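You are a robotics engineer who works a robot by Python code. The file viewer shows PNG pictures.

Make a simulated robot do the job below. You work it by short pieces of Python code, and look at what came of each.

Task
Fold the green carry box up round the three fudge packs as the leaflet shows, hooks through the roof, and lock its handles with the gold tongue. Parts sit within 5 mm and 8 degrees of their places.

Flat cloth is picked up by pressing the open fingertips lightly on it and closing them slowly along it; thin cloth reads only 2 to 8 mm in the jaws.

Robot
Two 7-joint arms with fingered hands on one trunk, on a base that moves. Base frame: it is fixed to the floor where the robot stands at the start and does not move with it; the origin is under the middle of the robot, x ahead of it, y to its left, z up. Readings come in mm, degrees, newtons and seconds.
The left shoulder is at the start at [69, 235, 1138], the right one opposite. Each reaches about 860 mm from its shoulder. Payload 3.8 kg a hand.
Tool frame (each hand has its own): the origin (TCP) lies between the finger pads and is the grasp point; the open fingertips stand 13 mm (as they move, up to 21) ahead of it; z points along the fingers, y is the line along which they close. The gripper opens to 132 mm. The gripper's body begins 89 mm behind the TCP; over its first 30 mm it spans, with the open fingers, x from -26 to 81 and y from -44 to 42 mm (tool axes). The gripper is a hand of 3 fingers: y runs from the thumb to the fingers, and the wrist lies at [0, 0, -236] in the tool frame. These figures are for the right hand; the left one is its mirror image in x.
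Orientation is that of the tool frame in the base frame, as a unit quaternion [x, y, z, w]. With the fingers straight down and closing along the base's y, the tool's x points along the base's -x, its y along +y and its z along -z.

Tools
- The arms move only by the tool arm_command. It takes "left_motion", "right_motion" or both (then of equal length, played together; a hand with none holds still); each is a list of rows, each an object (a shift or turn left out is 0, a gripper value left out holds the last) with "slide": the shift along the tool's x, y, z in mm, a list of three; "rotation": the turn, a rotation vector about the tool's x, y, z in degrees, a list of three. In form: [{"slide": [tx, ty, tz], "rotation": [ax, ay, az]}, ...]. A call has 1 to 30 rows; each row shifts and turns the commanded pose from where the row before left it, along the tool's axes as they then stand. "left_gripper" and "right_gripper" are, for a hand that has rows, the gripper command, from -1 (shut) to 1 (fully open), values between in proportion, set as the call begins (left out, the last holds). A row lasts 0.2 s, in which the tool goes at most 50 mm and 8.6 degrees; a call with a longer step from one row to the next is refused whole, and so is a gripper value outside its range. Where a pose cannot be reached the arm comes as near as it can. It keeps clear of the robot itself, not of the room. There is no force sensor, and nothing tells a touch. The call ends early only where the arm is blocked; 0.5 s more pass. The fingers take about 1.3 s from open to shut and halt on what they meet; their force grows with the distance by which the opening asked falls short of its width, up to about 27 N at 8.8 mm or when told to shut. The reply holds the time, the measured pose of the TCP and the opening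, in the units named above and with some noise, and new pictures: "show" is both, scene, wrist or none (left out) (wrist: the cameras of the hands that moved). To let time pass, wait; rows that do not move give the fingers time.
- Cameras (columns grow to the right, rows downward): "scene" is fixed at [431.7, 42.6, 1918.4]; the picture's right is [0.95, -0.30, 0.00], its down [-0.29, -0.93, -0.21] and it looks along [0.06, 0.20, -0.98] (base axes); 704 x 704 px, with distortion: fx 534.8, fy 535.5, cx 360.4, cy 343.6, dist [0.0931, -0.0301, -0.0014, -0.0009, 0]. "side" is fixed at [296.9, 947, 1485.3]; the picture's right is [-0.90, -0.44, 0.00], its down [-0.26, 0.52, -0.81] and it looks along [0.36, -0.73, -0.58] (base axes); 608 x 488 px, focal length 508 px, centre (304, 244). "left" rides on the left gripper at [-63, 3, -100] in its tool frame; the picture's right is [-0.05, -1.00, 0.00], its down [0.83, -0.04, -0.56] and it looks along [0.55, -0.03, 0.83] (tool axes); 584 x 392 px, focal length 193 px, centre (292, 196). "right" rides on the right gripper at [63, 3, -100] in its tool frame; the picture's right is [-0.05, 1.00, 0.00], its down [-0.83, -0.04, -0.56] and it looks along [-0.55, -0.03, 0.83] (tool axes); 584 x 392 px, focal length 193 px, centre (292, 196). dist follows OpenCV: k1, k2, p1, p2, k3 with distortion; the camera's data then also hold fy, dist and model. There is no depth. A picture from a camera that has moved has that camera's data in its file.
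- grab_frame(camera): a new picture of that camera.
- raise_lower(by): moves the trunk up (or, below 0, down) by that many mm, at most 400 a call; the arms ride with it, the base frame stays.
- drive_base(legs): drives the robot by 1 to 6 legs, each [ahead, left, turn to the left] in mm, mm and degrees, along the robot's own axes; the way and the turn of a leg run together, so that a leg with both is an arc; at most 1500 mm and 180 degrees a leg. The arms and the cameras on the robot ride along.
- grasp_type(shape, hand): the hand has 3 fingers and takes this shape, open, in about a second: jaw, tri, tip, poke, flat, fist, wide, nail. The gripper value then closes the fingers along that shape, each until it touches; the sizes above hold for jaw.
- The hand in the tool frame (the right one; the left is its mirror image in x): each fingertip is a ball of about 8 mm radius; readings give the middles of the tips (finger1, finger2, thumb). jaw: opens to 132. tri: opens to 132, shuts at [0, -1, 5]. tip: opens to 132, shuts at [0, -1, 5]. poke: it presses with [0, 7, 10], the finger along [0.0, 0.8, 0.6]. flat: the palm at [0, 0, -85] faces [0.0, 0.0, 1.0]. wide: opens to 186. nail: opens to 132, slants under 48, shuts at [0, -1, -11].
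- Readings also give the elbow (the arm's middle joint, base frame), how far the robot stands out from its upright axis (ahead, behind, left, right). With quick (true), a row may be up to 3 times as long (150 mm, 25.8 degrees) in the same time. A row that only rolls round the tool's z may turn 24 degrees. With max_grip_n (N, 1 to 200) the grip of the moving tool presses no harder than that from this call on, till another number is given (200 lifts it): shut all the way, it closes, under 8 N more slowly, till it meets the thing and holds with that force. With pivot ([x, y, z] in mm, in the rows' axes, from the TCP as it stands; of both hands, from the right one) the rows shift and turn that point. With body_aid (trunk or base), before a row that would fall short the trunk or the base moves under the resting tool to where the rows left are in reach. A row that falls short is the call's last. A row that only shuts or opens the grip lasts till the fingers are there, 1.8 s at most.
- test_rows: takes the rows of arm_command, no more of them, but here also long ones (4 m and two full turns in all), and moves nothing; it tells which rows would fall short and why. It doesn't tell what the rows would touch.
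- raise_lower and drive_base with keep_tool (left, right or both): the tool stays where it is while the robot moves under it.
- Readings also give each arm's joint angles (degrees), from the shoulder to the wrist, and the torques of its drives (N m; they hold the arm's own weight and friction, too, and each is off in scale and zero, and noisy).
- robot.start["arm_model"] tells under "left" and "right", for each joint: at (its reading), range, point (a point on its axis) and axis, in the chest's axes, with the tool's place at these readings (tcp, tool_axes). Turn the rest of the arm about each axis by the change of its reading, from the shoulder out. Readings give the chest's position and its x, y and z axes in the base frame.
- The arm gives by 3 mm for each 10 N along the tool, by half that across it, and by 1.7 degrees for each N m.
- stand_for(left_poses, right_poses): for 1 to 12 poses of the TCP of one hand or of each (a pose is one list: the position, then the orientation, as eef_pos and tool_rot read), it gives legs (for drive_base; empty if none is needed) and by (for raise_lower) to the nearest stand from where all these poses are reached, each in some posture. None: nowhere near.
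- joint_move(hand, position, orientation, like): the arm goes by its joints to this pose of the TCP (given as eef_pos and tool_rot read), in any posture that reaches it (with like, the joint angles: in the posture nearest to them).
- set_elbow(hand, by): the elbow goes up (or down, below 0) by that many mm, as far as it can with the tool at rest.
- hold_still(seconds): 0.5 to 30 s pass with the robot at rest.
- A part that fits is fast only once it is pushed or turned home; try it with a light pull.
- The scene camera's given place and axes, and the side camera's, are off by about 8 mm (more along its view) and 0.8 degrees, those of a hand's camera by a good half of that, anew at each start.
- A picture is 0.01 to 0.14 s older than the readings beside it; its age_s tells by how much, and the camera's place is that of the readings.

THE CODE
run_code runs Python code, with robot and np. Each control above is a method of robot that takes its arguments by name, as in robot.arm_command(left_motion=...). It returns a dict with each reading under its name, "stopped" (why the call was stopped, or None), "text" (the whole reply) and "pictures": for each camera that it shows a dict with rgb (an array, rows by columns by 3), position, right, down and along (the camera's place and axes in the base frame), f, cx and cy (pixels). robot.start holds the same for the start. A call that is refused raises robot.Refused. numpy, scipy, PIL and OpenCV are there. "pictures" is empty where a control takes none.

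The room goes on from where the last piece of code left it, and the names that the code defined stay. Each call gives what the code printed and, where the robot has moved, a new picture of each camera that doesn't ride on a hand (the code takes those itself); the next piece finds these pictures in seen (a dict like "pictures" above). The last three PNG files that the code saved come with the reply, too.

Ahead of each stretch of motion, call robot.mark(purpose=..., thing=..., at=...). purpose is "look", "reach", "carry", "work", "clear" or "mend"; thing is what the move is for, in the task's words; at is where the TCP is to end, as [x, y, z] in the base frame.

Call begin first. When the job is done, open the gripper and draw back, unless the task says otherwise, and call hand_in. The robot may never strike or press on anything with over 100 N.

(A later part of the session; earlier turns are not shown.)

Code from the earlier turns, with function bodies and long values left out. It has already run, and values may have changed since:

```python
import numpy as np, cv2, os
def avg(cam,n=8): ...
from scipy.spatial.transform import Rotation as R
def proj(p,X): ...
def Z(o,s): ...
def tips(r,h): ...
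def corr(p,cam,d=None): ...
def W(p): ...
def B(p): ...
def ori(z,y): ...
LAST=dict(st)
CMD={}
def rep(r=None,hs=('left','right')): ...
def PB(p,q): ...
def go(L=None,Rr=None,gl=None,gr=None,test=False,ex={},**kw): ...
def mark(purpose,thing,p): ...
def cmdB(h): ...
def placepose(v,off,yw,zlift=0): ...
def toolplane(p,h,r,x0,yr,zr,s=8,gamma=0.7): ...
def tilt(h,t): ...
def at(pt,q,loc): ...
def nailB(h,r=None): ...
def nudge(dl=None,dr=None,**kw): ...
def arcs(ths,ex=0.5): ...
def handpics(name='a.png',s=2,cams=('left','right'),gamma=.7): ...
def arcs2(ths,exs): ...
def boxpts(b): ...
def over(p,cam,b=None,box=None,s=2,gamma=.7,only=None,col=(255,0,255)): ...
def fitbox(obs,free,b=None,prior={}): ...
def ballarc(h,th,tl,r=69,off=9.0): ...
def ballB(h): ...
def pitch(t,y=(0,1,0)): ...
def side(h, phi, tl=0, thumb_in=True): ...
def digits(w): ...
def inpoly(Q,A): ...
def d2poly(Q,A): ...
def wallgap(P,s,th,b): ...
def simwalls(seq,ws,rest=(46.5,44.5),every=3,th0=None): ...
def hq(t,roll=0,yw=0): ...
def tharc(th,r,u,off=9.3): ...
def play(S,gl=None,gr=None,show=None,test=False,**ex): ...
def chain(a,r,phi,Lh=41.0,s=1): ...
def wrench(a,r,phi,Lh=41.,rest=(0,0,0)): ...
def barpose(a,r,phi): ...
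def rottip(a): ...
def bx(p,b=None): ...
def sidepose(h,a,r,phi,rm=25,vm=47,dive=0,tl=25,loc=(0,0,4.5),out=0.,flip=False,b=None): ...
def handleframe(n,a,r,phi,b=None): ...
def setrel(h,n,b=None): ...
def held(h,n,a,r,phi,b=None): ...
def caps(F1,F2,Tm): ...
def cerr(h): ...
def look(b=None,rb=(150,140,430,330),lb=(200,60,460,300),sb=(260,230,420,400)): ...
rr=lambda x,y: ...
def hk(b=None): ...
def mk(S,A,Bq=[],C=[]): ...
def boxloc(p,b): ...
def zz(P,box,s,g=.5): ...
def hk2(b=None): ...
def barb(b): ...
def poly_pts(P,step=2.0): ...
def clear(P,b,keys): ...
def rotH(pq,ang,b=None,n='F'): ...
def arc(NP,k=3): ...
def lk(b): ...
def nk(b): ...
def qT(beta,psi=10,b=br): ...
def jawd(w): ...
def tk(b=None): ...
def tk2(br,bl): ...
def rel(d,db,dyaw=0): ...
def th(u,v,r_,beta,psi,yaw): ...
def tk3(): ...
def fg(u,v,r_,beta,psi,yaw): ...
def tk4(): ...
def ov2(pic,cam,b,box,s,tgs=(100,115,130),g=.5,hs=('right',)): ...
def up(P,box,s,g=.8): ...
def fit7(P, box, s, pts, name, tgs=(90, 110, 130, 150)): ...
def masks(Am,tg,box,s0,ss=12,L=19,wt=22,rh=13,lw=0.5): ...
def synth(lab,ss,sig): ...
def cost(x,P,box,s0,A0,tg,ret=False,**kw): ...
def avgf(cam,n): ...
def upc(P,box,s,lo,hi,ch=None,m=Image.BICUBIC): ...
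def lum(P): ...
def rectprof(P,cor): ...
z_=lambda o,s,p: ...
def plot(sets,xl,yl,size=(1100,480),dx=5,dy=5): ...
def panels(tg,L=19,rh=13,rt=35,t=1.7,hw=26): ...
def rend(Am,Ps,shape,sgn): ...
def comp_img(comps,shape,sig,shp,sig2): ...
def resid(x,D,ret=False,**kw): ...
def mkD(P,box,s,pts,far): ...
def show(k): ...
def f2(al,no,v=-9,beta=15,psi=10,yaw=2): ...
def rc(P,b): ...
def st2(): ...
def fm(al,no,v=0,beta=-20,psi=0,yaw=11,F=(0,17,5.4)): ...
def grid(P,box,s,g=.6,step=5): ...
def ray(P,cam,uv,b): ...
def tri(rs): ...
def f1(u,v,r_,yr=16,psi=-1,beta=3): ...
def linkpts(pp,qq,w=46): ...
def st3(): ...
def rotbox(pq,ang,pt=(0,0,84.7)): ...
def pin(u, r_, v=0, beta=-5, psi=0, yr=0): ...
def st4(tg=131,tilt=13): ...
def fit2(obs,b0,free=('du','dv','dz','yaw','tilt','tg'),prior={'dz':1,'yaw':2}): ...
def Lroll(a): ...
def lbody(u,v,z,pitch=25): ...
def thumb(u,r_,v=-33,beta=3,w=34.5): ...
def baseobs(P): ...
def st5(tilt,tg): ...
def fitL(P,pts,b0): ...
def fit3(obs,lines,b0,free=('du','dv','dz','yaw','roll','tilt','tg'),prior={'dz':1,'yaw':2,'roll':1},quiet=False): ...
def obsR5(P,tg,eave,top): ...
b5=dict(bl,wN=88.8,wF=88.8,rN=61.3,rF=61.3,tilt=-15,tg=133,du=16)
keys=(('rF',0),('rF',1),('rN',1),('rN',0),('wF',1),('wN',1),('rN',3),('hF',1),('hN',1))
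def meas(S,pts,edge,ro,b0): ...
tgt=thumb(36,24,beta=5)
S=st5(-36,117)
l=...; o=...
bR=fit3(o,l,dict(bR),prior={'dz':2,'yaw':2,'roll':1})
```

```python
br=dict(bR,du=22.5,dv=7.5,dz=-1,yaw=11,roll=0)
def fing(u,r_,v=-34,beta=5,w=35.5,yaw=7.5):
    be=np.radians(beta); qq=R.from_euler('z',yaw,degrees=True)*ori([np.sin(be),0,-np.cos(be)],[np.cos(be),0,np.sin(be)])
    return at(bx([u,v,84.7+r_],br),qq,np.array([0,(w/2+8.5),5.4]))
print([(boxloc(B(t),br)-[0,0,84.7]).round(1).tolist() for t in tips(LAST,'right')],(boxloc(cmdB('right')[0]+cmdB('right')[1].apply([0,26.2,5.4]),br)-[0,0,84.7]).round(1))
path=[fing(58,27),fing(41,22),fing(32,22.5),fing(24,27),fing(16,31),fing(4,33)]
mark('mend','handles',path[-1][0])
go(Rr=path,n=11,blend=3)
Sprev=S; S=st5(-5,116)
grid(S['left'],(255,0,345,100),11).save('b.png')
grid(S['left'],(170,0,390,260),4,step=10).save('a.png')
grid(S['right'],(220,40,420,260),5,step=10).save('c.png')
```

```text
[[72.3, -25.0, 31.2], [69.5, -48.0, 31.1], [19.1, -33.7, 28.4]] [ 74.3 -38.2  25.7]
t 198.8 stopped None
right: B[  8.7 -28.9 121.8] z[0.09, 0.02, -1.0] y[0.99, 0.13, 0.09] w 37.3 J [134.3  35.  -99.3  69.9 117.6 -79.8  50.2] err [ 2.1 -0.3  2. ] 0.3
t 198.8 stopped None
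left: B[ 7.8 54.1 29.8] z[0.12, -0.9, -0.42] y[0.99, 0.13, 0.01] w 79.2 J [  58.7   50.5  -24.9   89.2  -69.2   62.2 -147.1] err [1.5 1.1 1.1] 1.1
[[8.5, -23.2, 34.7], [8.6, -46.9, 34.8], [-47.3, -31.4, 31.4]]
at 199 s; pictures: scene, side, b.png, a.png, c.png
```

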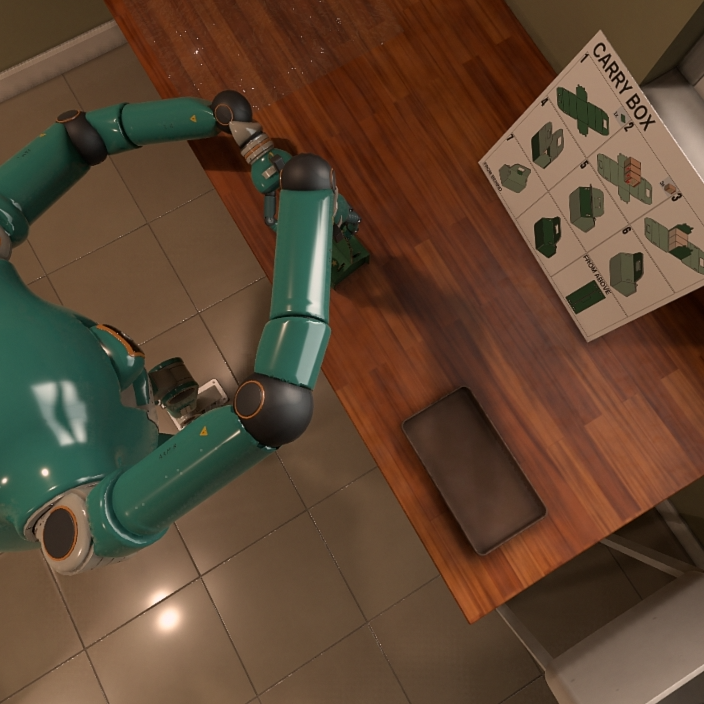

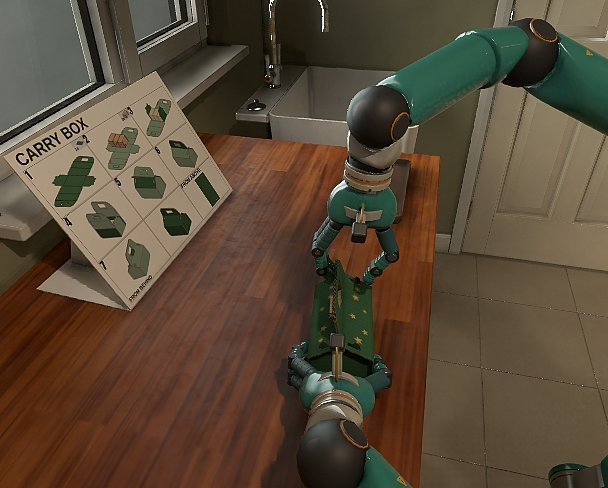

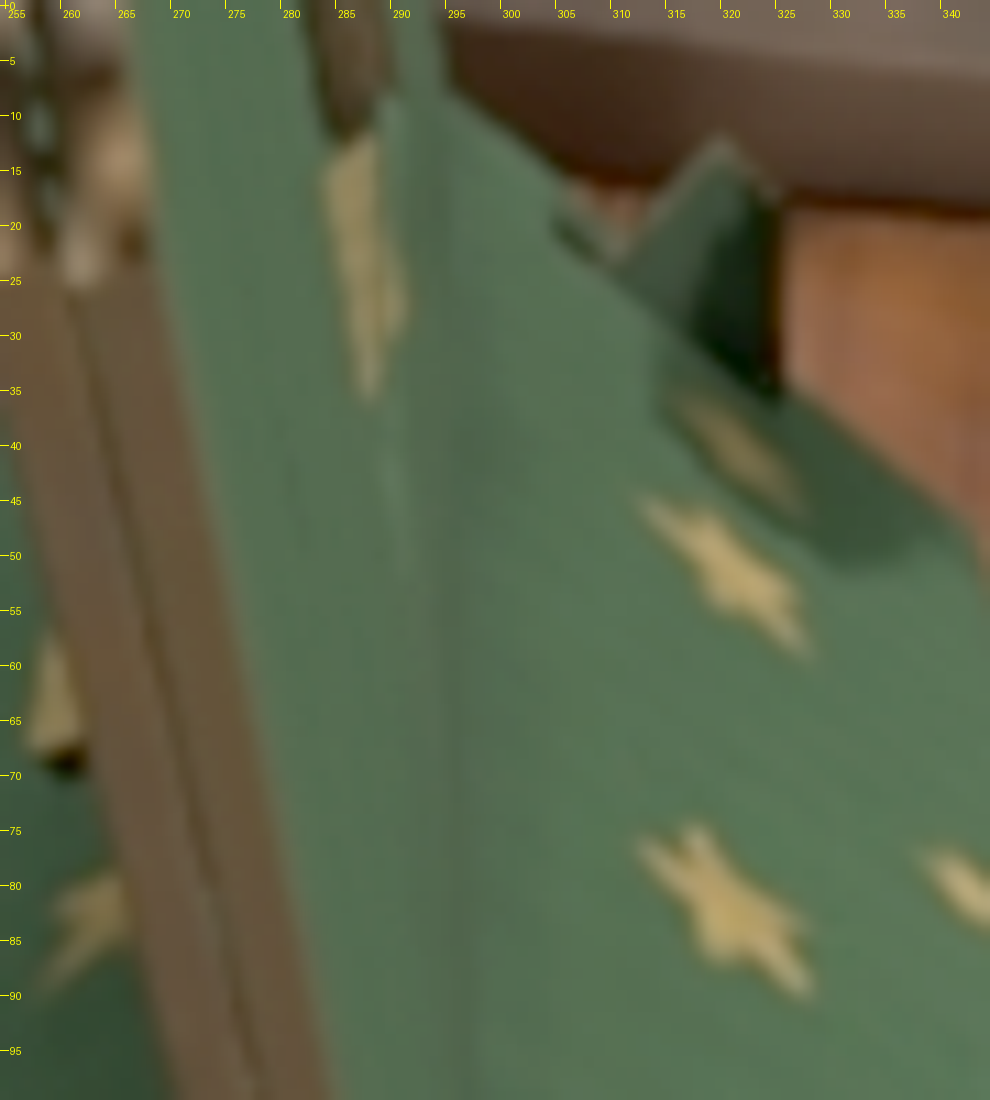

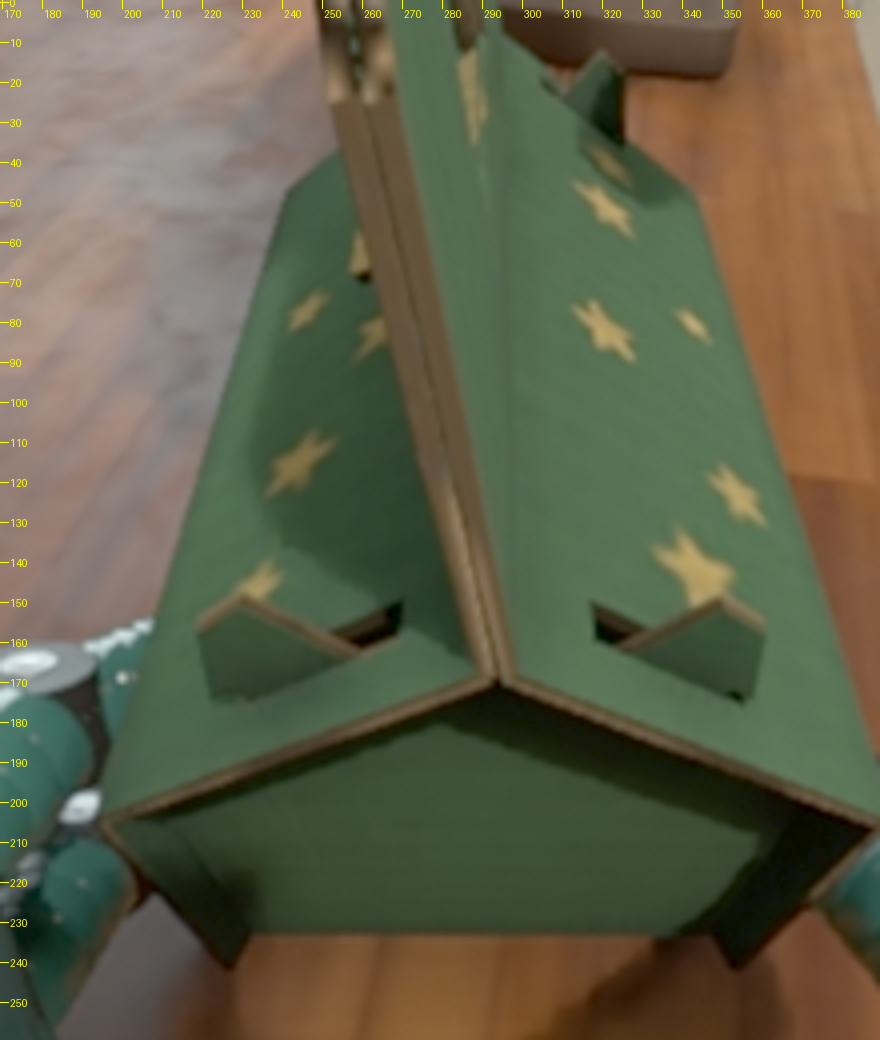

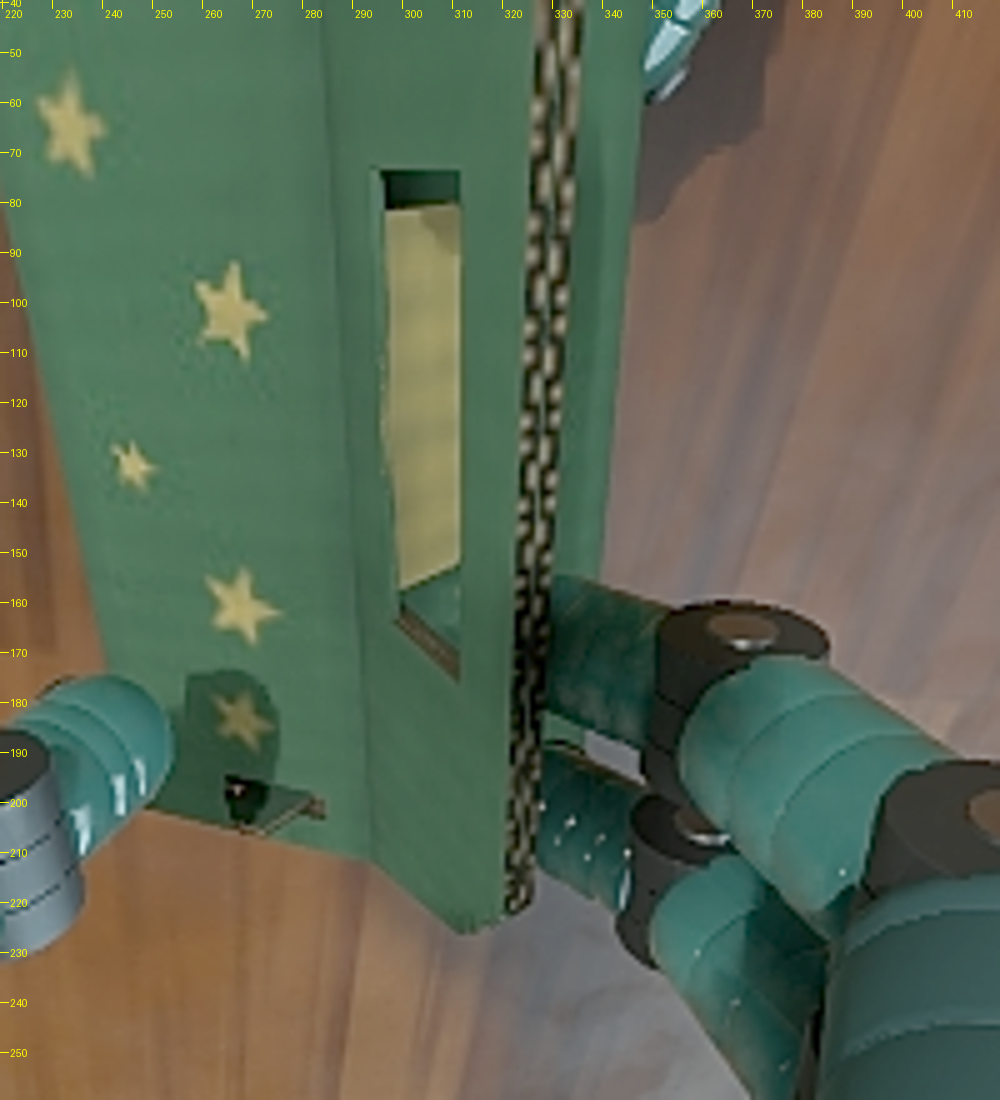

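```python
a=Z((170,0),4)
keysL=(('rF',0),('rF',1),('rN',1),('rN',0),('wF',1),('wN',1),('rF',3),('rN',3),('hF',1),('hN',1))
def measL(P,pts,b0,extra=[],free=('du','dv','dz','yaw','roll','tilt','wN','wF','rN','rF')):
    oL=[('left',P,k,i,a(*uv)) for (k,i),uv in zip(keysL,pts) if uv]+extra
    return fit3(oL,[],b0,free=free,prior={'dz':2,'yaw':3,'roll':6,'wN':4,'wF':4,'rN':4,'rF':4})
g=Z((255,0),11)
bL=measL(S['left'],[(108,825),(487,678),(505,680),(876,826),(230,970),(738,970),(289,195),(694,195),(346,102),(378,105)],dict(b5,tilt=-12,tg=116,du=15,roll=0),
   extra=[('left',S['left'],'tg',2,g(25,750)),('left',S['left'],'tg',5,g(375,132))],free=('du','dv','dz','yaw','roll','tilt','wN','wF','rN','rF','tg'))
```

```text
{'du': 14.4, 'dv': 6.0, 'dz': -0.7, 'yaw': 8.1, 'roll': 1.6, 'tilt': -12.5, 'wN': 88.2, 'wF': 90.4, 'rN': 60.3, 'rF': 57.9, 'tg': 113.7} abs tongue 126.2 [-0.   0.1 -0.4  0.2  0.1  0.   0.2  0.4  0.6 -0.4 -0.4 -0.2  0.6 -1.  -0.7 -0.4  0.1  0.1  0.   0.4  0.   0.  -0.1 -1.8  0.7  0.3  0.3 -0.1  0.4 -0.2 -0.8]
at 199 s; pictures: none, as the robot has not moved
```

```python
tgt=fing(-6,33)
mark('mend','handles',tgt[0])
go(Rr=[tgt],n=4)
Sprev=S; S=st5(0,115)
grid(S['left'],(255,0,345,100),11).save('b.png')
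grid(S['left'],(180,0,400,260),4,step=10).save('a.png')
grid(S['right'],(220,40,420,260),5,step=10).save('c.png')
```

```text
t 200.6 stopped None
right: B[ -0.2 -29.9 120.5] z[0.09, 0.02, -1.0] y[0.99, 0.13, 0.09] w 35.2 J [134.7  36.4 -99.2  73.  117.2 -79.1  51.9] err [3.1 0.6 0.7] 0.5
t 200.6 stopped None
left: B[ 7.4 53.9 29.7] z[0.12, -0.9, -0.42] y[0.99, 0.13, 0.02] w 78.9 J [  58.6   50.4  -24.9   89.4  -69.3   62.1 -147.5] err [1.1 0.8 1. ] 1.6
[[-2.6, -22.2, 34.8], [-4.6, -45.3, 33.7], [-56.2, -30.7, 30.0]]
at 201 s; pictures: scene, side, b.png, a.png, c.png
```

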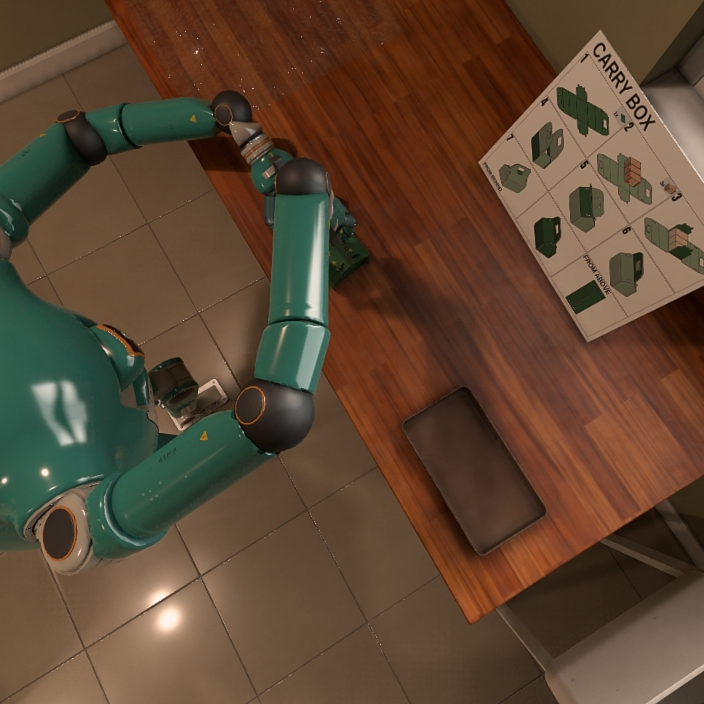

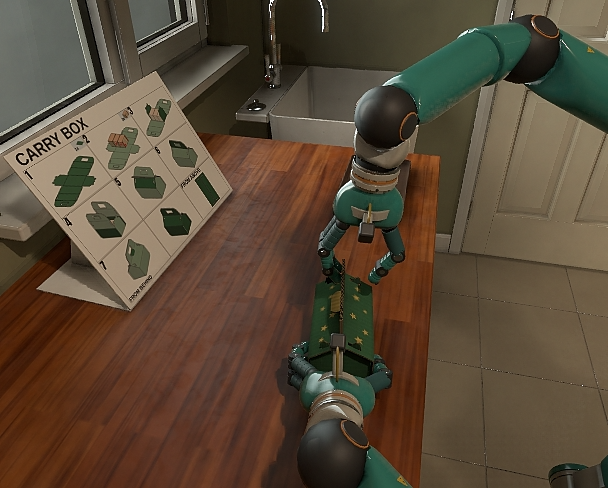

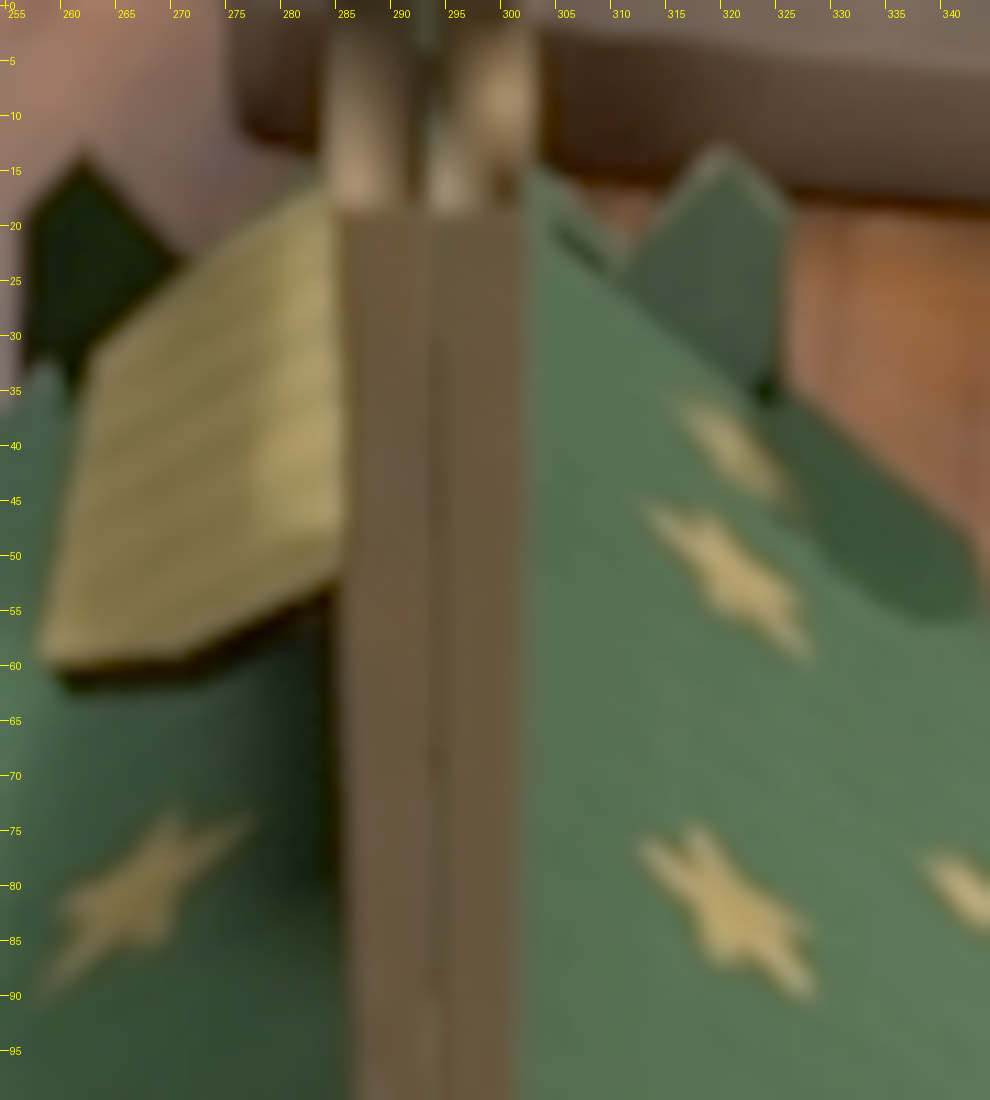

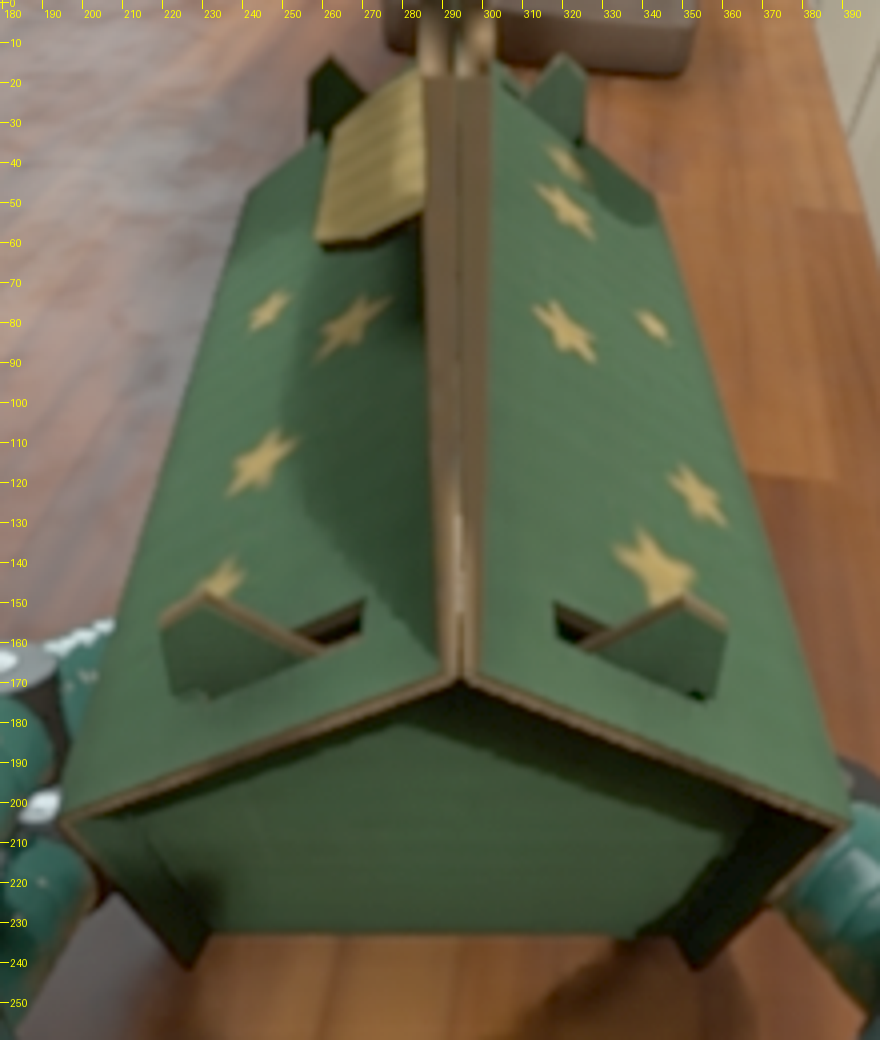

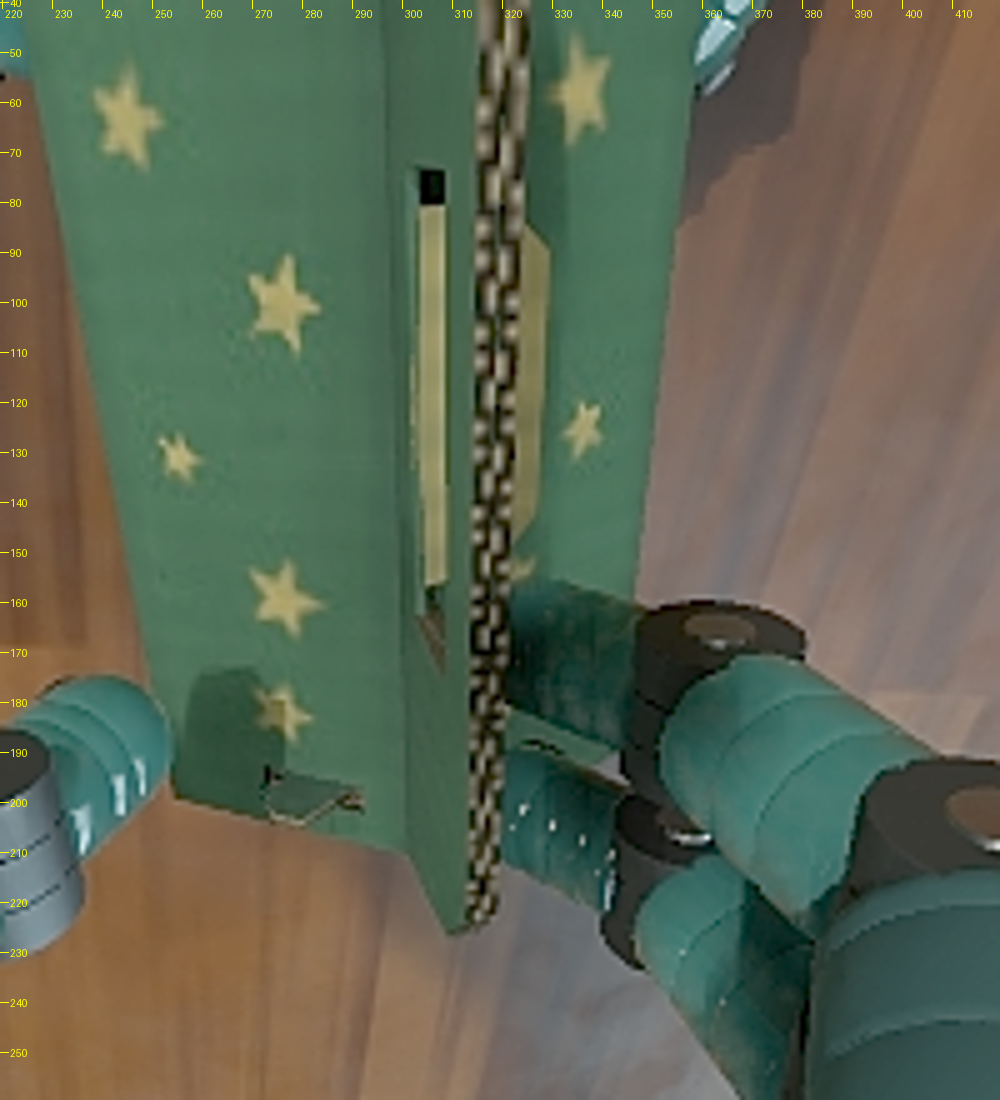

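```python
a=Z((180,0),4)
ex=[('left',S['left'],'tg',i,g(*uv)) for i,uv in ((2,(38,662)),(1,(185,655)),(3,(88,352)),(4,(185,262)))]
bL=measL(S['left'],[(67,822),(450,678),(470,678),(842,825),(188,970),(697,970),(248,196),(655,196),(440,77),(476,77)],dict(b5,tilt=0,tg=116,du=15,roll=0),
   extra=ex,free=('du','dv','dz','yaw','roll','tilt','wN','wF','rN','rF','tg'))
print('left tips',[boxloc(B(t),bL).round(1).tolist() for t in tips(LAST,'left')])
print('right tips',[(boxloc(B(t),bL)-[0,0,84.7]).round(1).tolist() for t in tips(LAST,'right')])
```

```text
{'du': 13.1, 'dv': 5.0, 'dz': -1.8, 'yaw': 8.3, 'roll': 1.1, 'tilt': -1.1, 'wN': 87.7, 'wF': 90.6, 'rN': 60.8, 'rF': 57.9, 'tg': 115.3} abs tongue 116.3 [-0.1  0.8 -0.2 -0.1  0.3 -0.  -0.1  0.2  0.5 -0.2 -0.2 -0.3  0.2 -1.8 -1.  -1.   0.1  0.1 -0.2  0.3  0.3 -0.1 -3.1  0.5  0.7  0.1  1.6 -2.   0.2  0.3  0.2
 -0.3  0.5 -0.1 -0.8]
left tips [[49.1, 38.9, 41.2], [49.0, 48.8, 19.8], [-51.9, 46.8, 28.6]]
right tips [[8.1, -21.2, 35.6], [7.2, -44.4, 34.5], [-45.0, -32.2, 30.8]]
at 201 s; pictures: none, as the robot has not moved
```

```python
tgt=fing(14,95)
mark('clear','handles',tgt[0])
go(Rr=[fing(8,36),fing(14,60),tgt],n=6,blend=5)
mark('clear','carry box',cmdB('left')[0])
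play({'left':[CMD['left']]*2},120,None); rep()
S={c:avg(c,12) for c in ('right','left')}
grid(S['left'],(255,0,345,100),11).save('b.png')
grid(S['left'],(180,0,400,260),4,step=10).save('a.png')
grid(S['right'],(220,0,400,200),5,step=10).save('c.png')
```

```text
t 202.2 stopped None
right: B[ 16.9 -26.9 181.6] z[0.09, 0.02, -1.0] y[0.99, 0.13, 0.09] w 34.7 J [137.9  32.6 -97.5  59.3 120.6 -87.8  44.6] err [ 0.6 -0.2 -0.2] 0.3
t 203.9 stopped None
left: B[ 8.7 55.3 29.1] z[0.13, -0.9, -0.42] y[0.99, 0.14, 0.0] w 120.6 J [  58.8   50.5  -25.    89.1  -69.3   62.  -146.2] err [2.4 2.2 0.4] 0.3
right: B[ 16.9 -26.9 181.2] z[0.09, 0.02, -1.0] y[0.99, 0.13, 0.09] w 34.7 J [137.9  32.5 -97.5  59.3 120.6 -87.8  44.7] err [ 0.5 -0.2 -0.6] 0.3
at 204 s; pictures: scene, side, b.png, a.png, c.png
```

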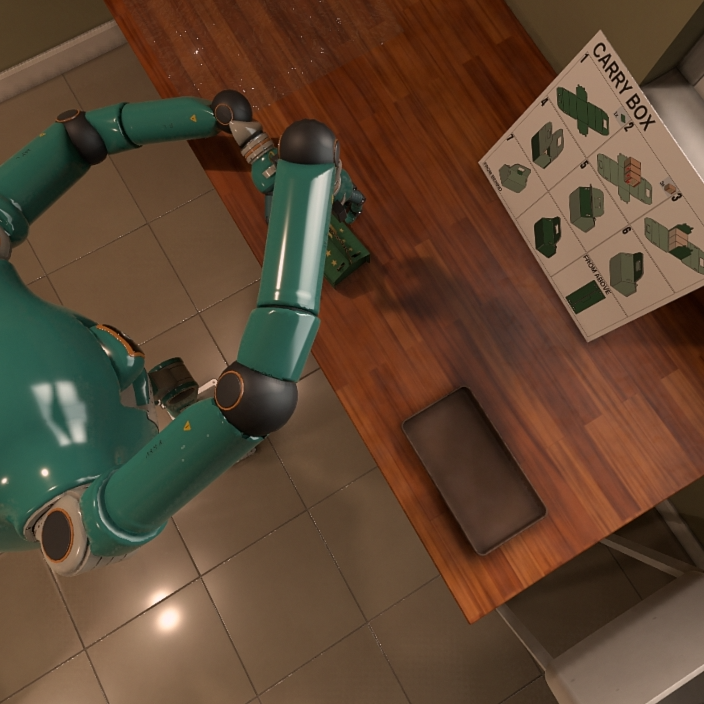

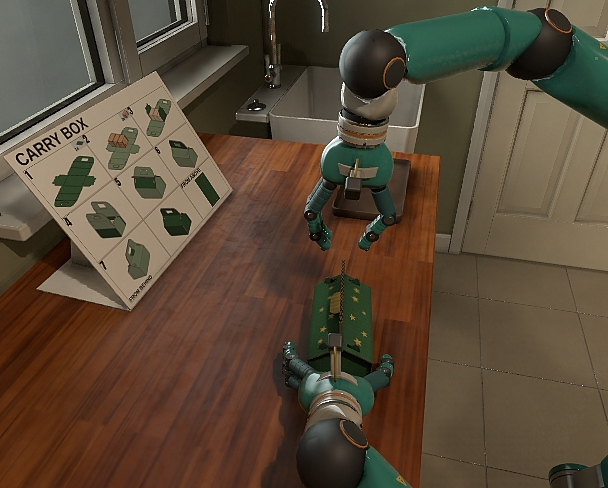

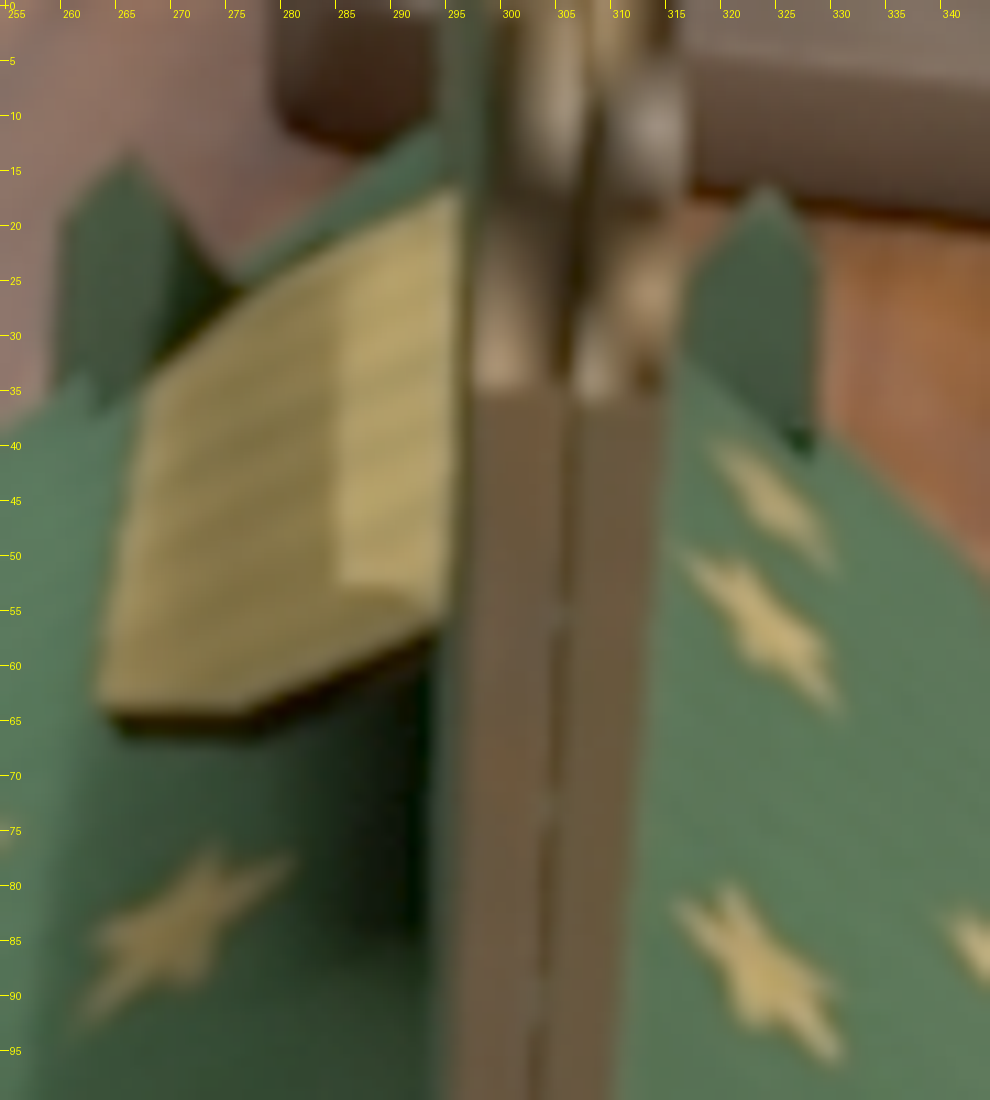

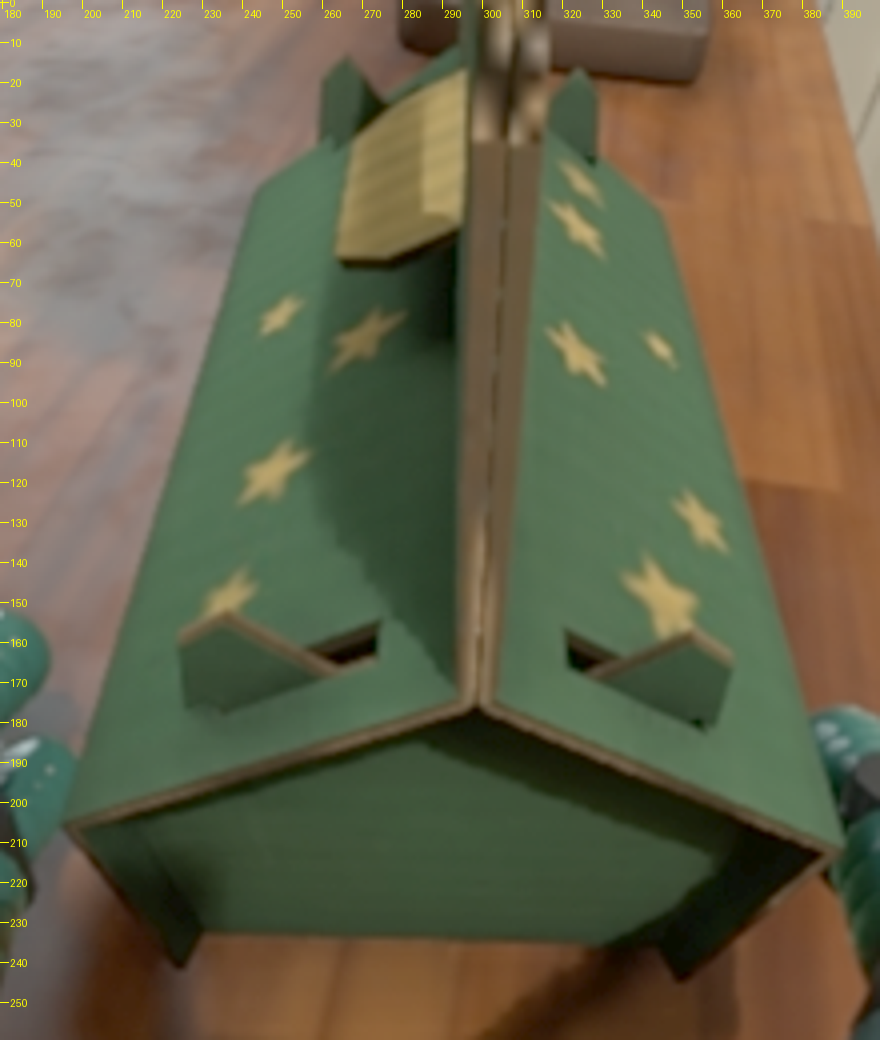

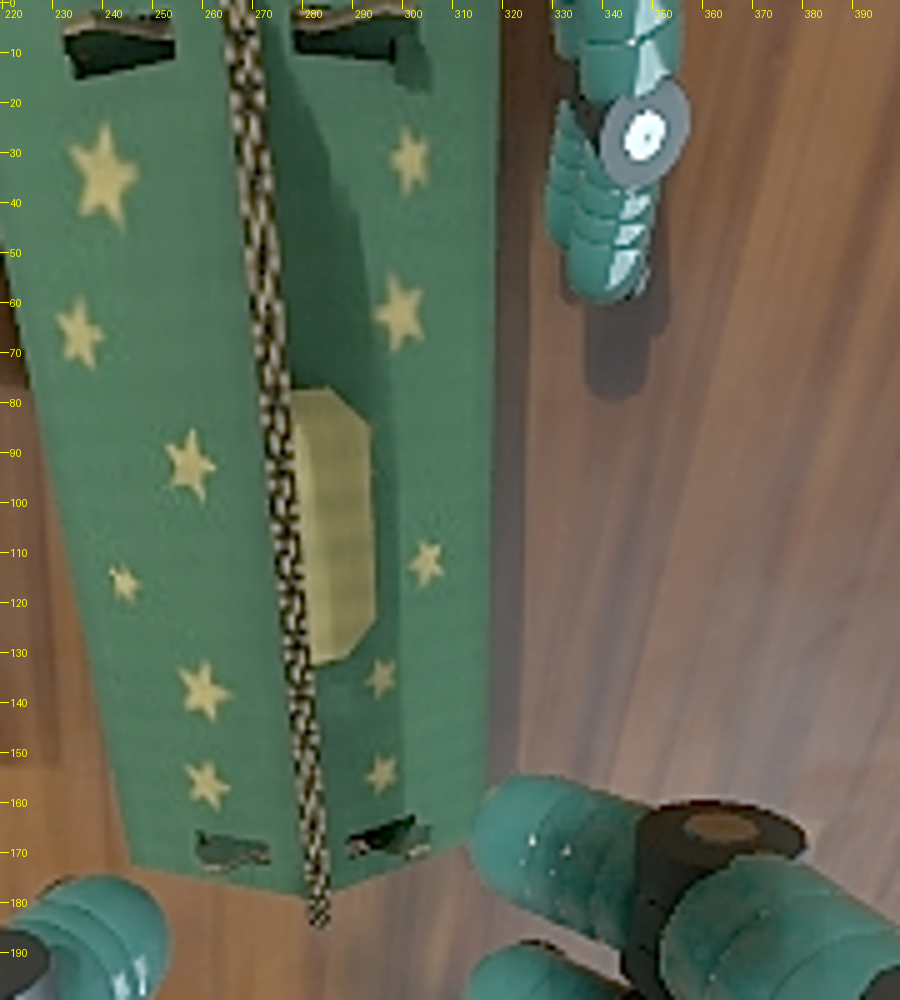

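```python
import inspect
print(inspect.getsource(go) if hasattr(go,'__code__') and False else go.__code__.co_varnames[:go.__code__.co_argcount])
print(cmdB('left')); print(cmdB('right'))
try:
    print(go(L=[(np.array([-8,170,130.]),cmdB('left')[1])],Rr=[(np.array([-90,-140,260.]),cmdB('right')[1])],gl=132,gr=150,test=True))
except Exception as e:
    print('ERR',e)
```

```text
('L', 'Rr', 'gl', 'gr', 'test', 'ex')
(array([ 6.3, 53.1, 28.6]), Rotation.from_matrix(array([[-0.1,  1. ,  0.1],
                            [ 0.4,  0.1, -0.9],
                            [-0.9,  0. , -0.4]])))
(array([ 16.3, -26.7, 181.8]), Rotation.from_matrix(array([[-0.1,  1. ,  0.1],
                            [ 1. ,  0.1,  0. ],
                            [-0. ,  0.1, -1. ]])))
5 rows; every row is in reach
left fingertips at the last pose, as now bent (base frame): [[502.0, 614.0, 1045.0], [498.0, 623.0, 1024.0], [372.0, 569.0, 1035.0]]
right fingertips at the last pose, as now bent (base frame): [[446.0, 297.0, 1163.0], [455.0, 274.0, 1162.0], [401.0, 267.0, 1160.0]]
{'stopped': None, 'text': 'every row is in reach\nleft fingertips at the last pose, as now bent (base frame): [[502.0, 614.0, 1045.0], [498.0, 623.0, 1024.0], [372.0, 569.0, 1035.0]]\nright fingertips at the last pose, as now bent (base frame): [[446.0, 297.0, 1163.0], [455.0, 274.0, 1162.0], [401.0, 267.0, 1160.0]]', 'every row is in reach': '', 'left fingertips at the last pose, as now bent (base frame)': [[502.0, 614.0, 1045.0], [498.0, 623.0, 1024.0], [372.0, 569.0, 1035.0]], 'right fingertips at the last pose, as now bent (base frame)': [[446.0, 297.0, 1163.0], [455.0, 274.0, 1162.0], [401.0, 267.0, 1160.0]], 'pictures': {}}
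at 204 s; pictures: scene, side
```

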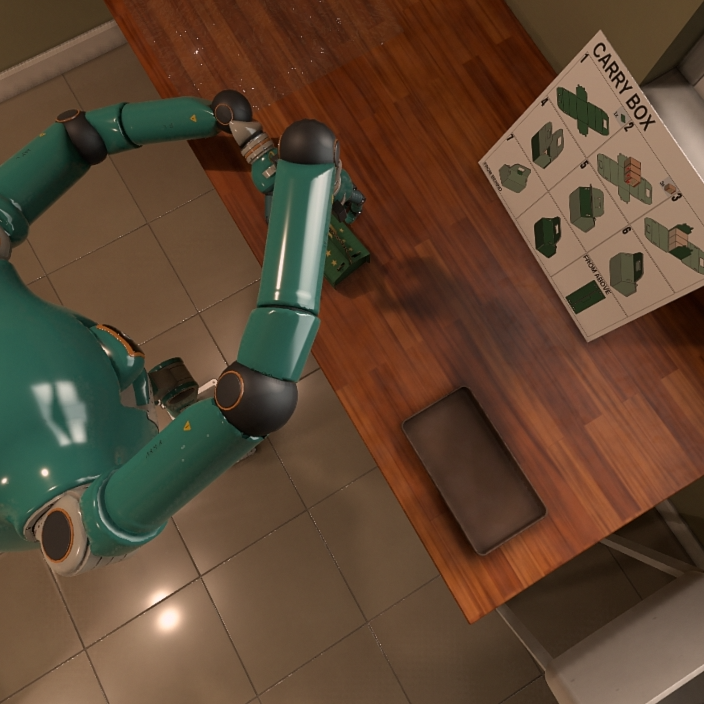

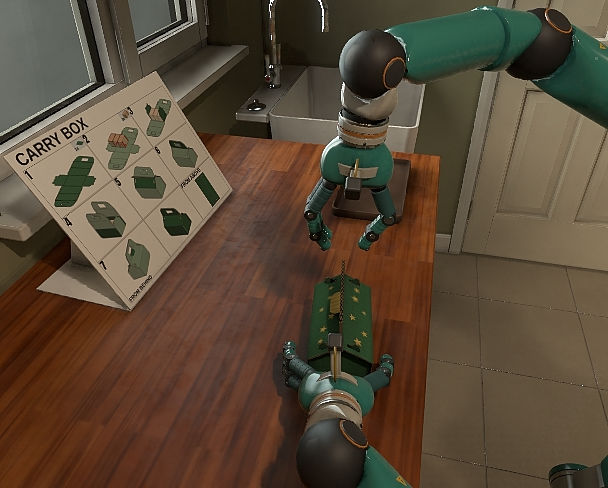

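```python
pL=np.array([-10,180,125.]); pR=np.array([-90,-140,260.])
mark('clear','carry box',pL)
r=go(L=[(pL,cmdB('left')[1])],Rr=[(pR,cmdB('right')[1])],gl=132,gr=150)
rep()
from PIL import Image
for c in ['left','right']:
    p=robot.grab_frame(camera=c)
    pic=p['pictures'][c]
    Image.fromarray(pic['rgb']).resize((1168,784),Image.LANCZOS).save(f'/tmp/fin_{c}.png')
```

```text
t 205.9 stopped None
left: B[ -7.2 180.2 127.6] z[0.13, -0.9, -0.42] y[0.99, 0.14, 0.0] w 131.4 J [  57.6   65.8  -13.1   87.   -54.9   75.8 -148.1] err [2.8 0.2 2.6] 0.3
right: B[ -89.2 -142.5  261.9] z[0.09, 0.02, -1.0] y[0.99, 0.13, 0.09] w 150.1 J [148.8  60.5 -95.1  91.8 124.7 -93.3  52.6] err [ 0.8 -2.5  1.9] 0.3
t 205.9 stopped None
left: B[ -7.2 180.2 127.6] z[0.13, -0.9, -0.42] y[0.99, 0.14, 0.0] w 131.4 J [  57.6   65.8  -13.1   87.   -54.9   75.8 -148.1] err [2.8 0.2 2.6] 0.3
right: B[ -89.2 -142.5  261.9] z[0.09, 0.02, -1.0] y[0.99, 0.13, 0.09] w 150.1 J [148.8  60.5 -95.1  91.8 124.7 -93.3  52.6] err [ 0.8 -2.5  1.9] 0.3
at 206 s; pictures: scene, side, fin_left.png, fin_right.png
```

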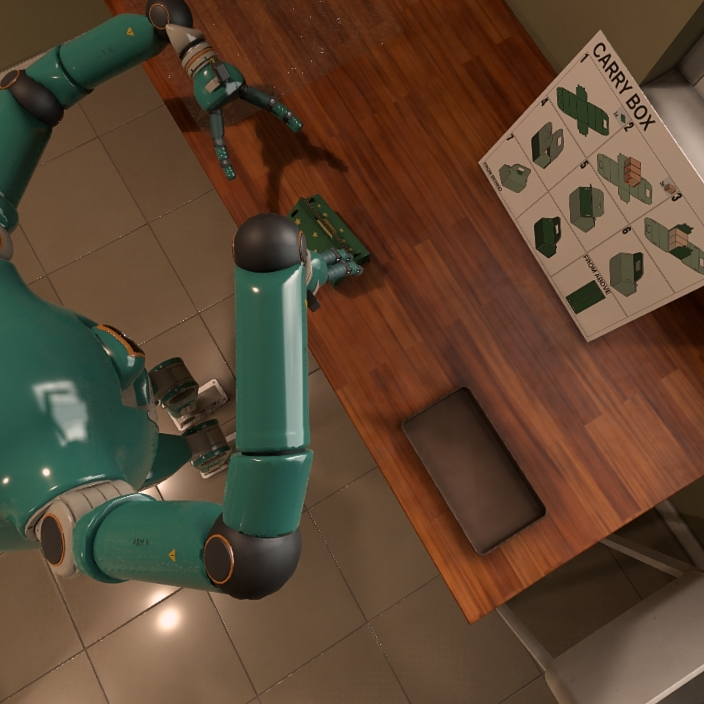

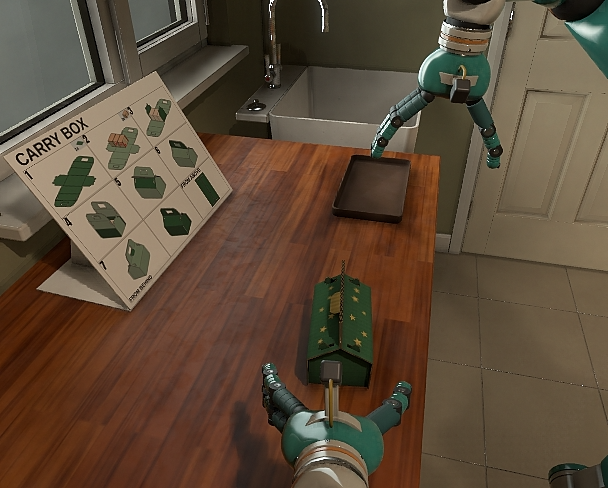

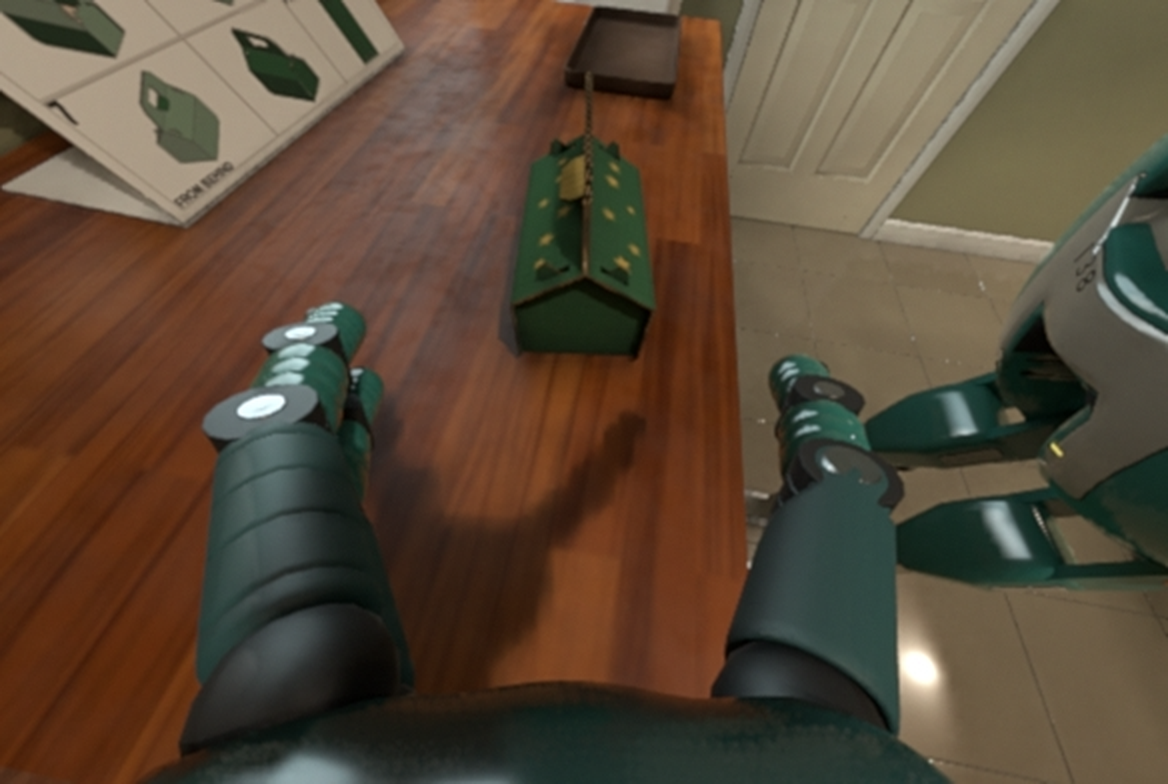

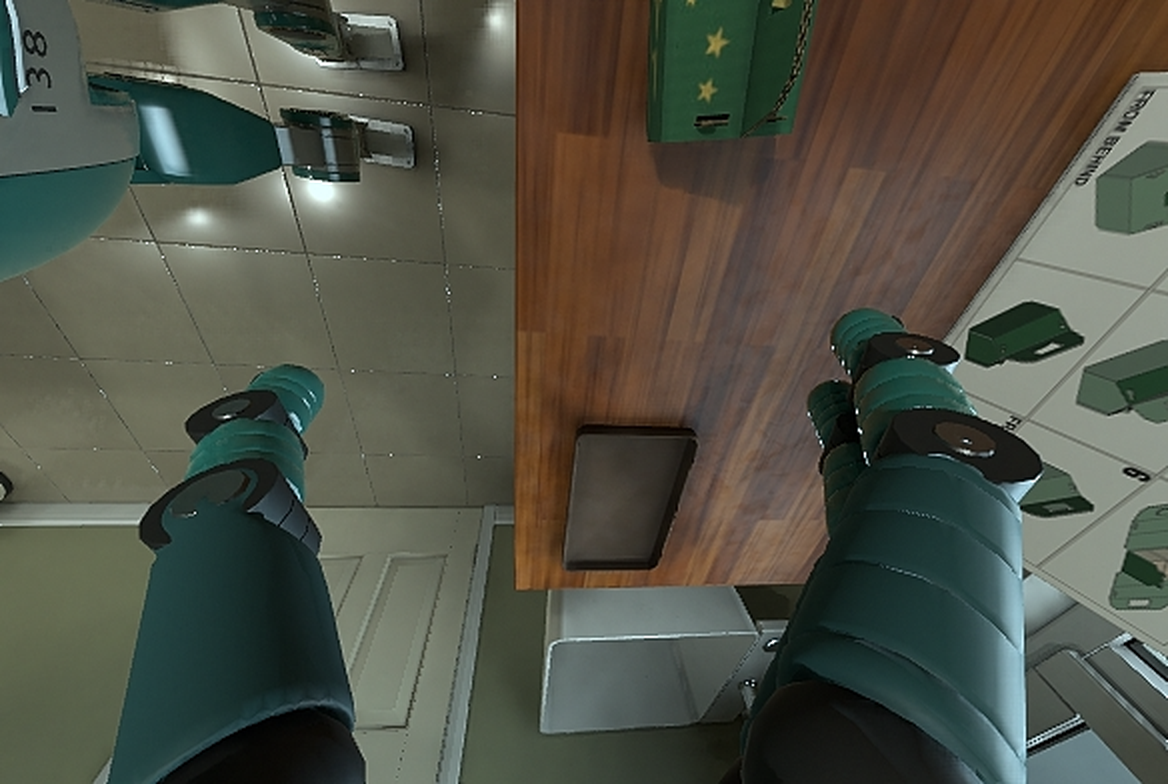

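```python
import numpy as np
from PIL import Image
def avgimg(c,n=8):
    a=[robot.grab_frame(camera=c)['pictures'][c]['rgb'].astype(float) for _ in range(n)]
    return np.mean(a,0)
def crop(a,box,s,g=0.7):
    x0,y0,x1,y1=box
    b=(np.clip(a[y0:y1,x0:x1]/255,0,1)**g*255).astype(np.uint8)
    return Image.fromarray(b).resize(((x1-x0)*s,(y1-y0)*s),Image.BICUBIC)
crop(avgimg('left'),(235,25,350,190),6).save('/tmp/z_left.png')
crop(avgimg('side'),(290,250,390,395),7).save('/tmp/z_side.png')
crop(avgimg('scene'),(275,180,385,295),8).save('/tmp/z_scene.png')
```

```text
at 206 s; pictures: z_left.png, z_side.png, z_scene.png
```

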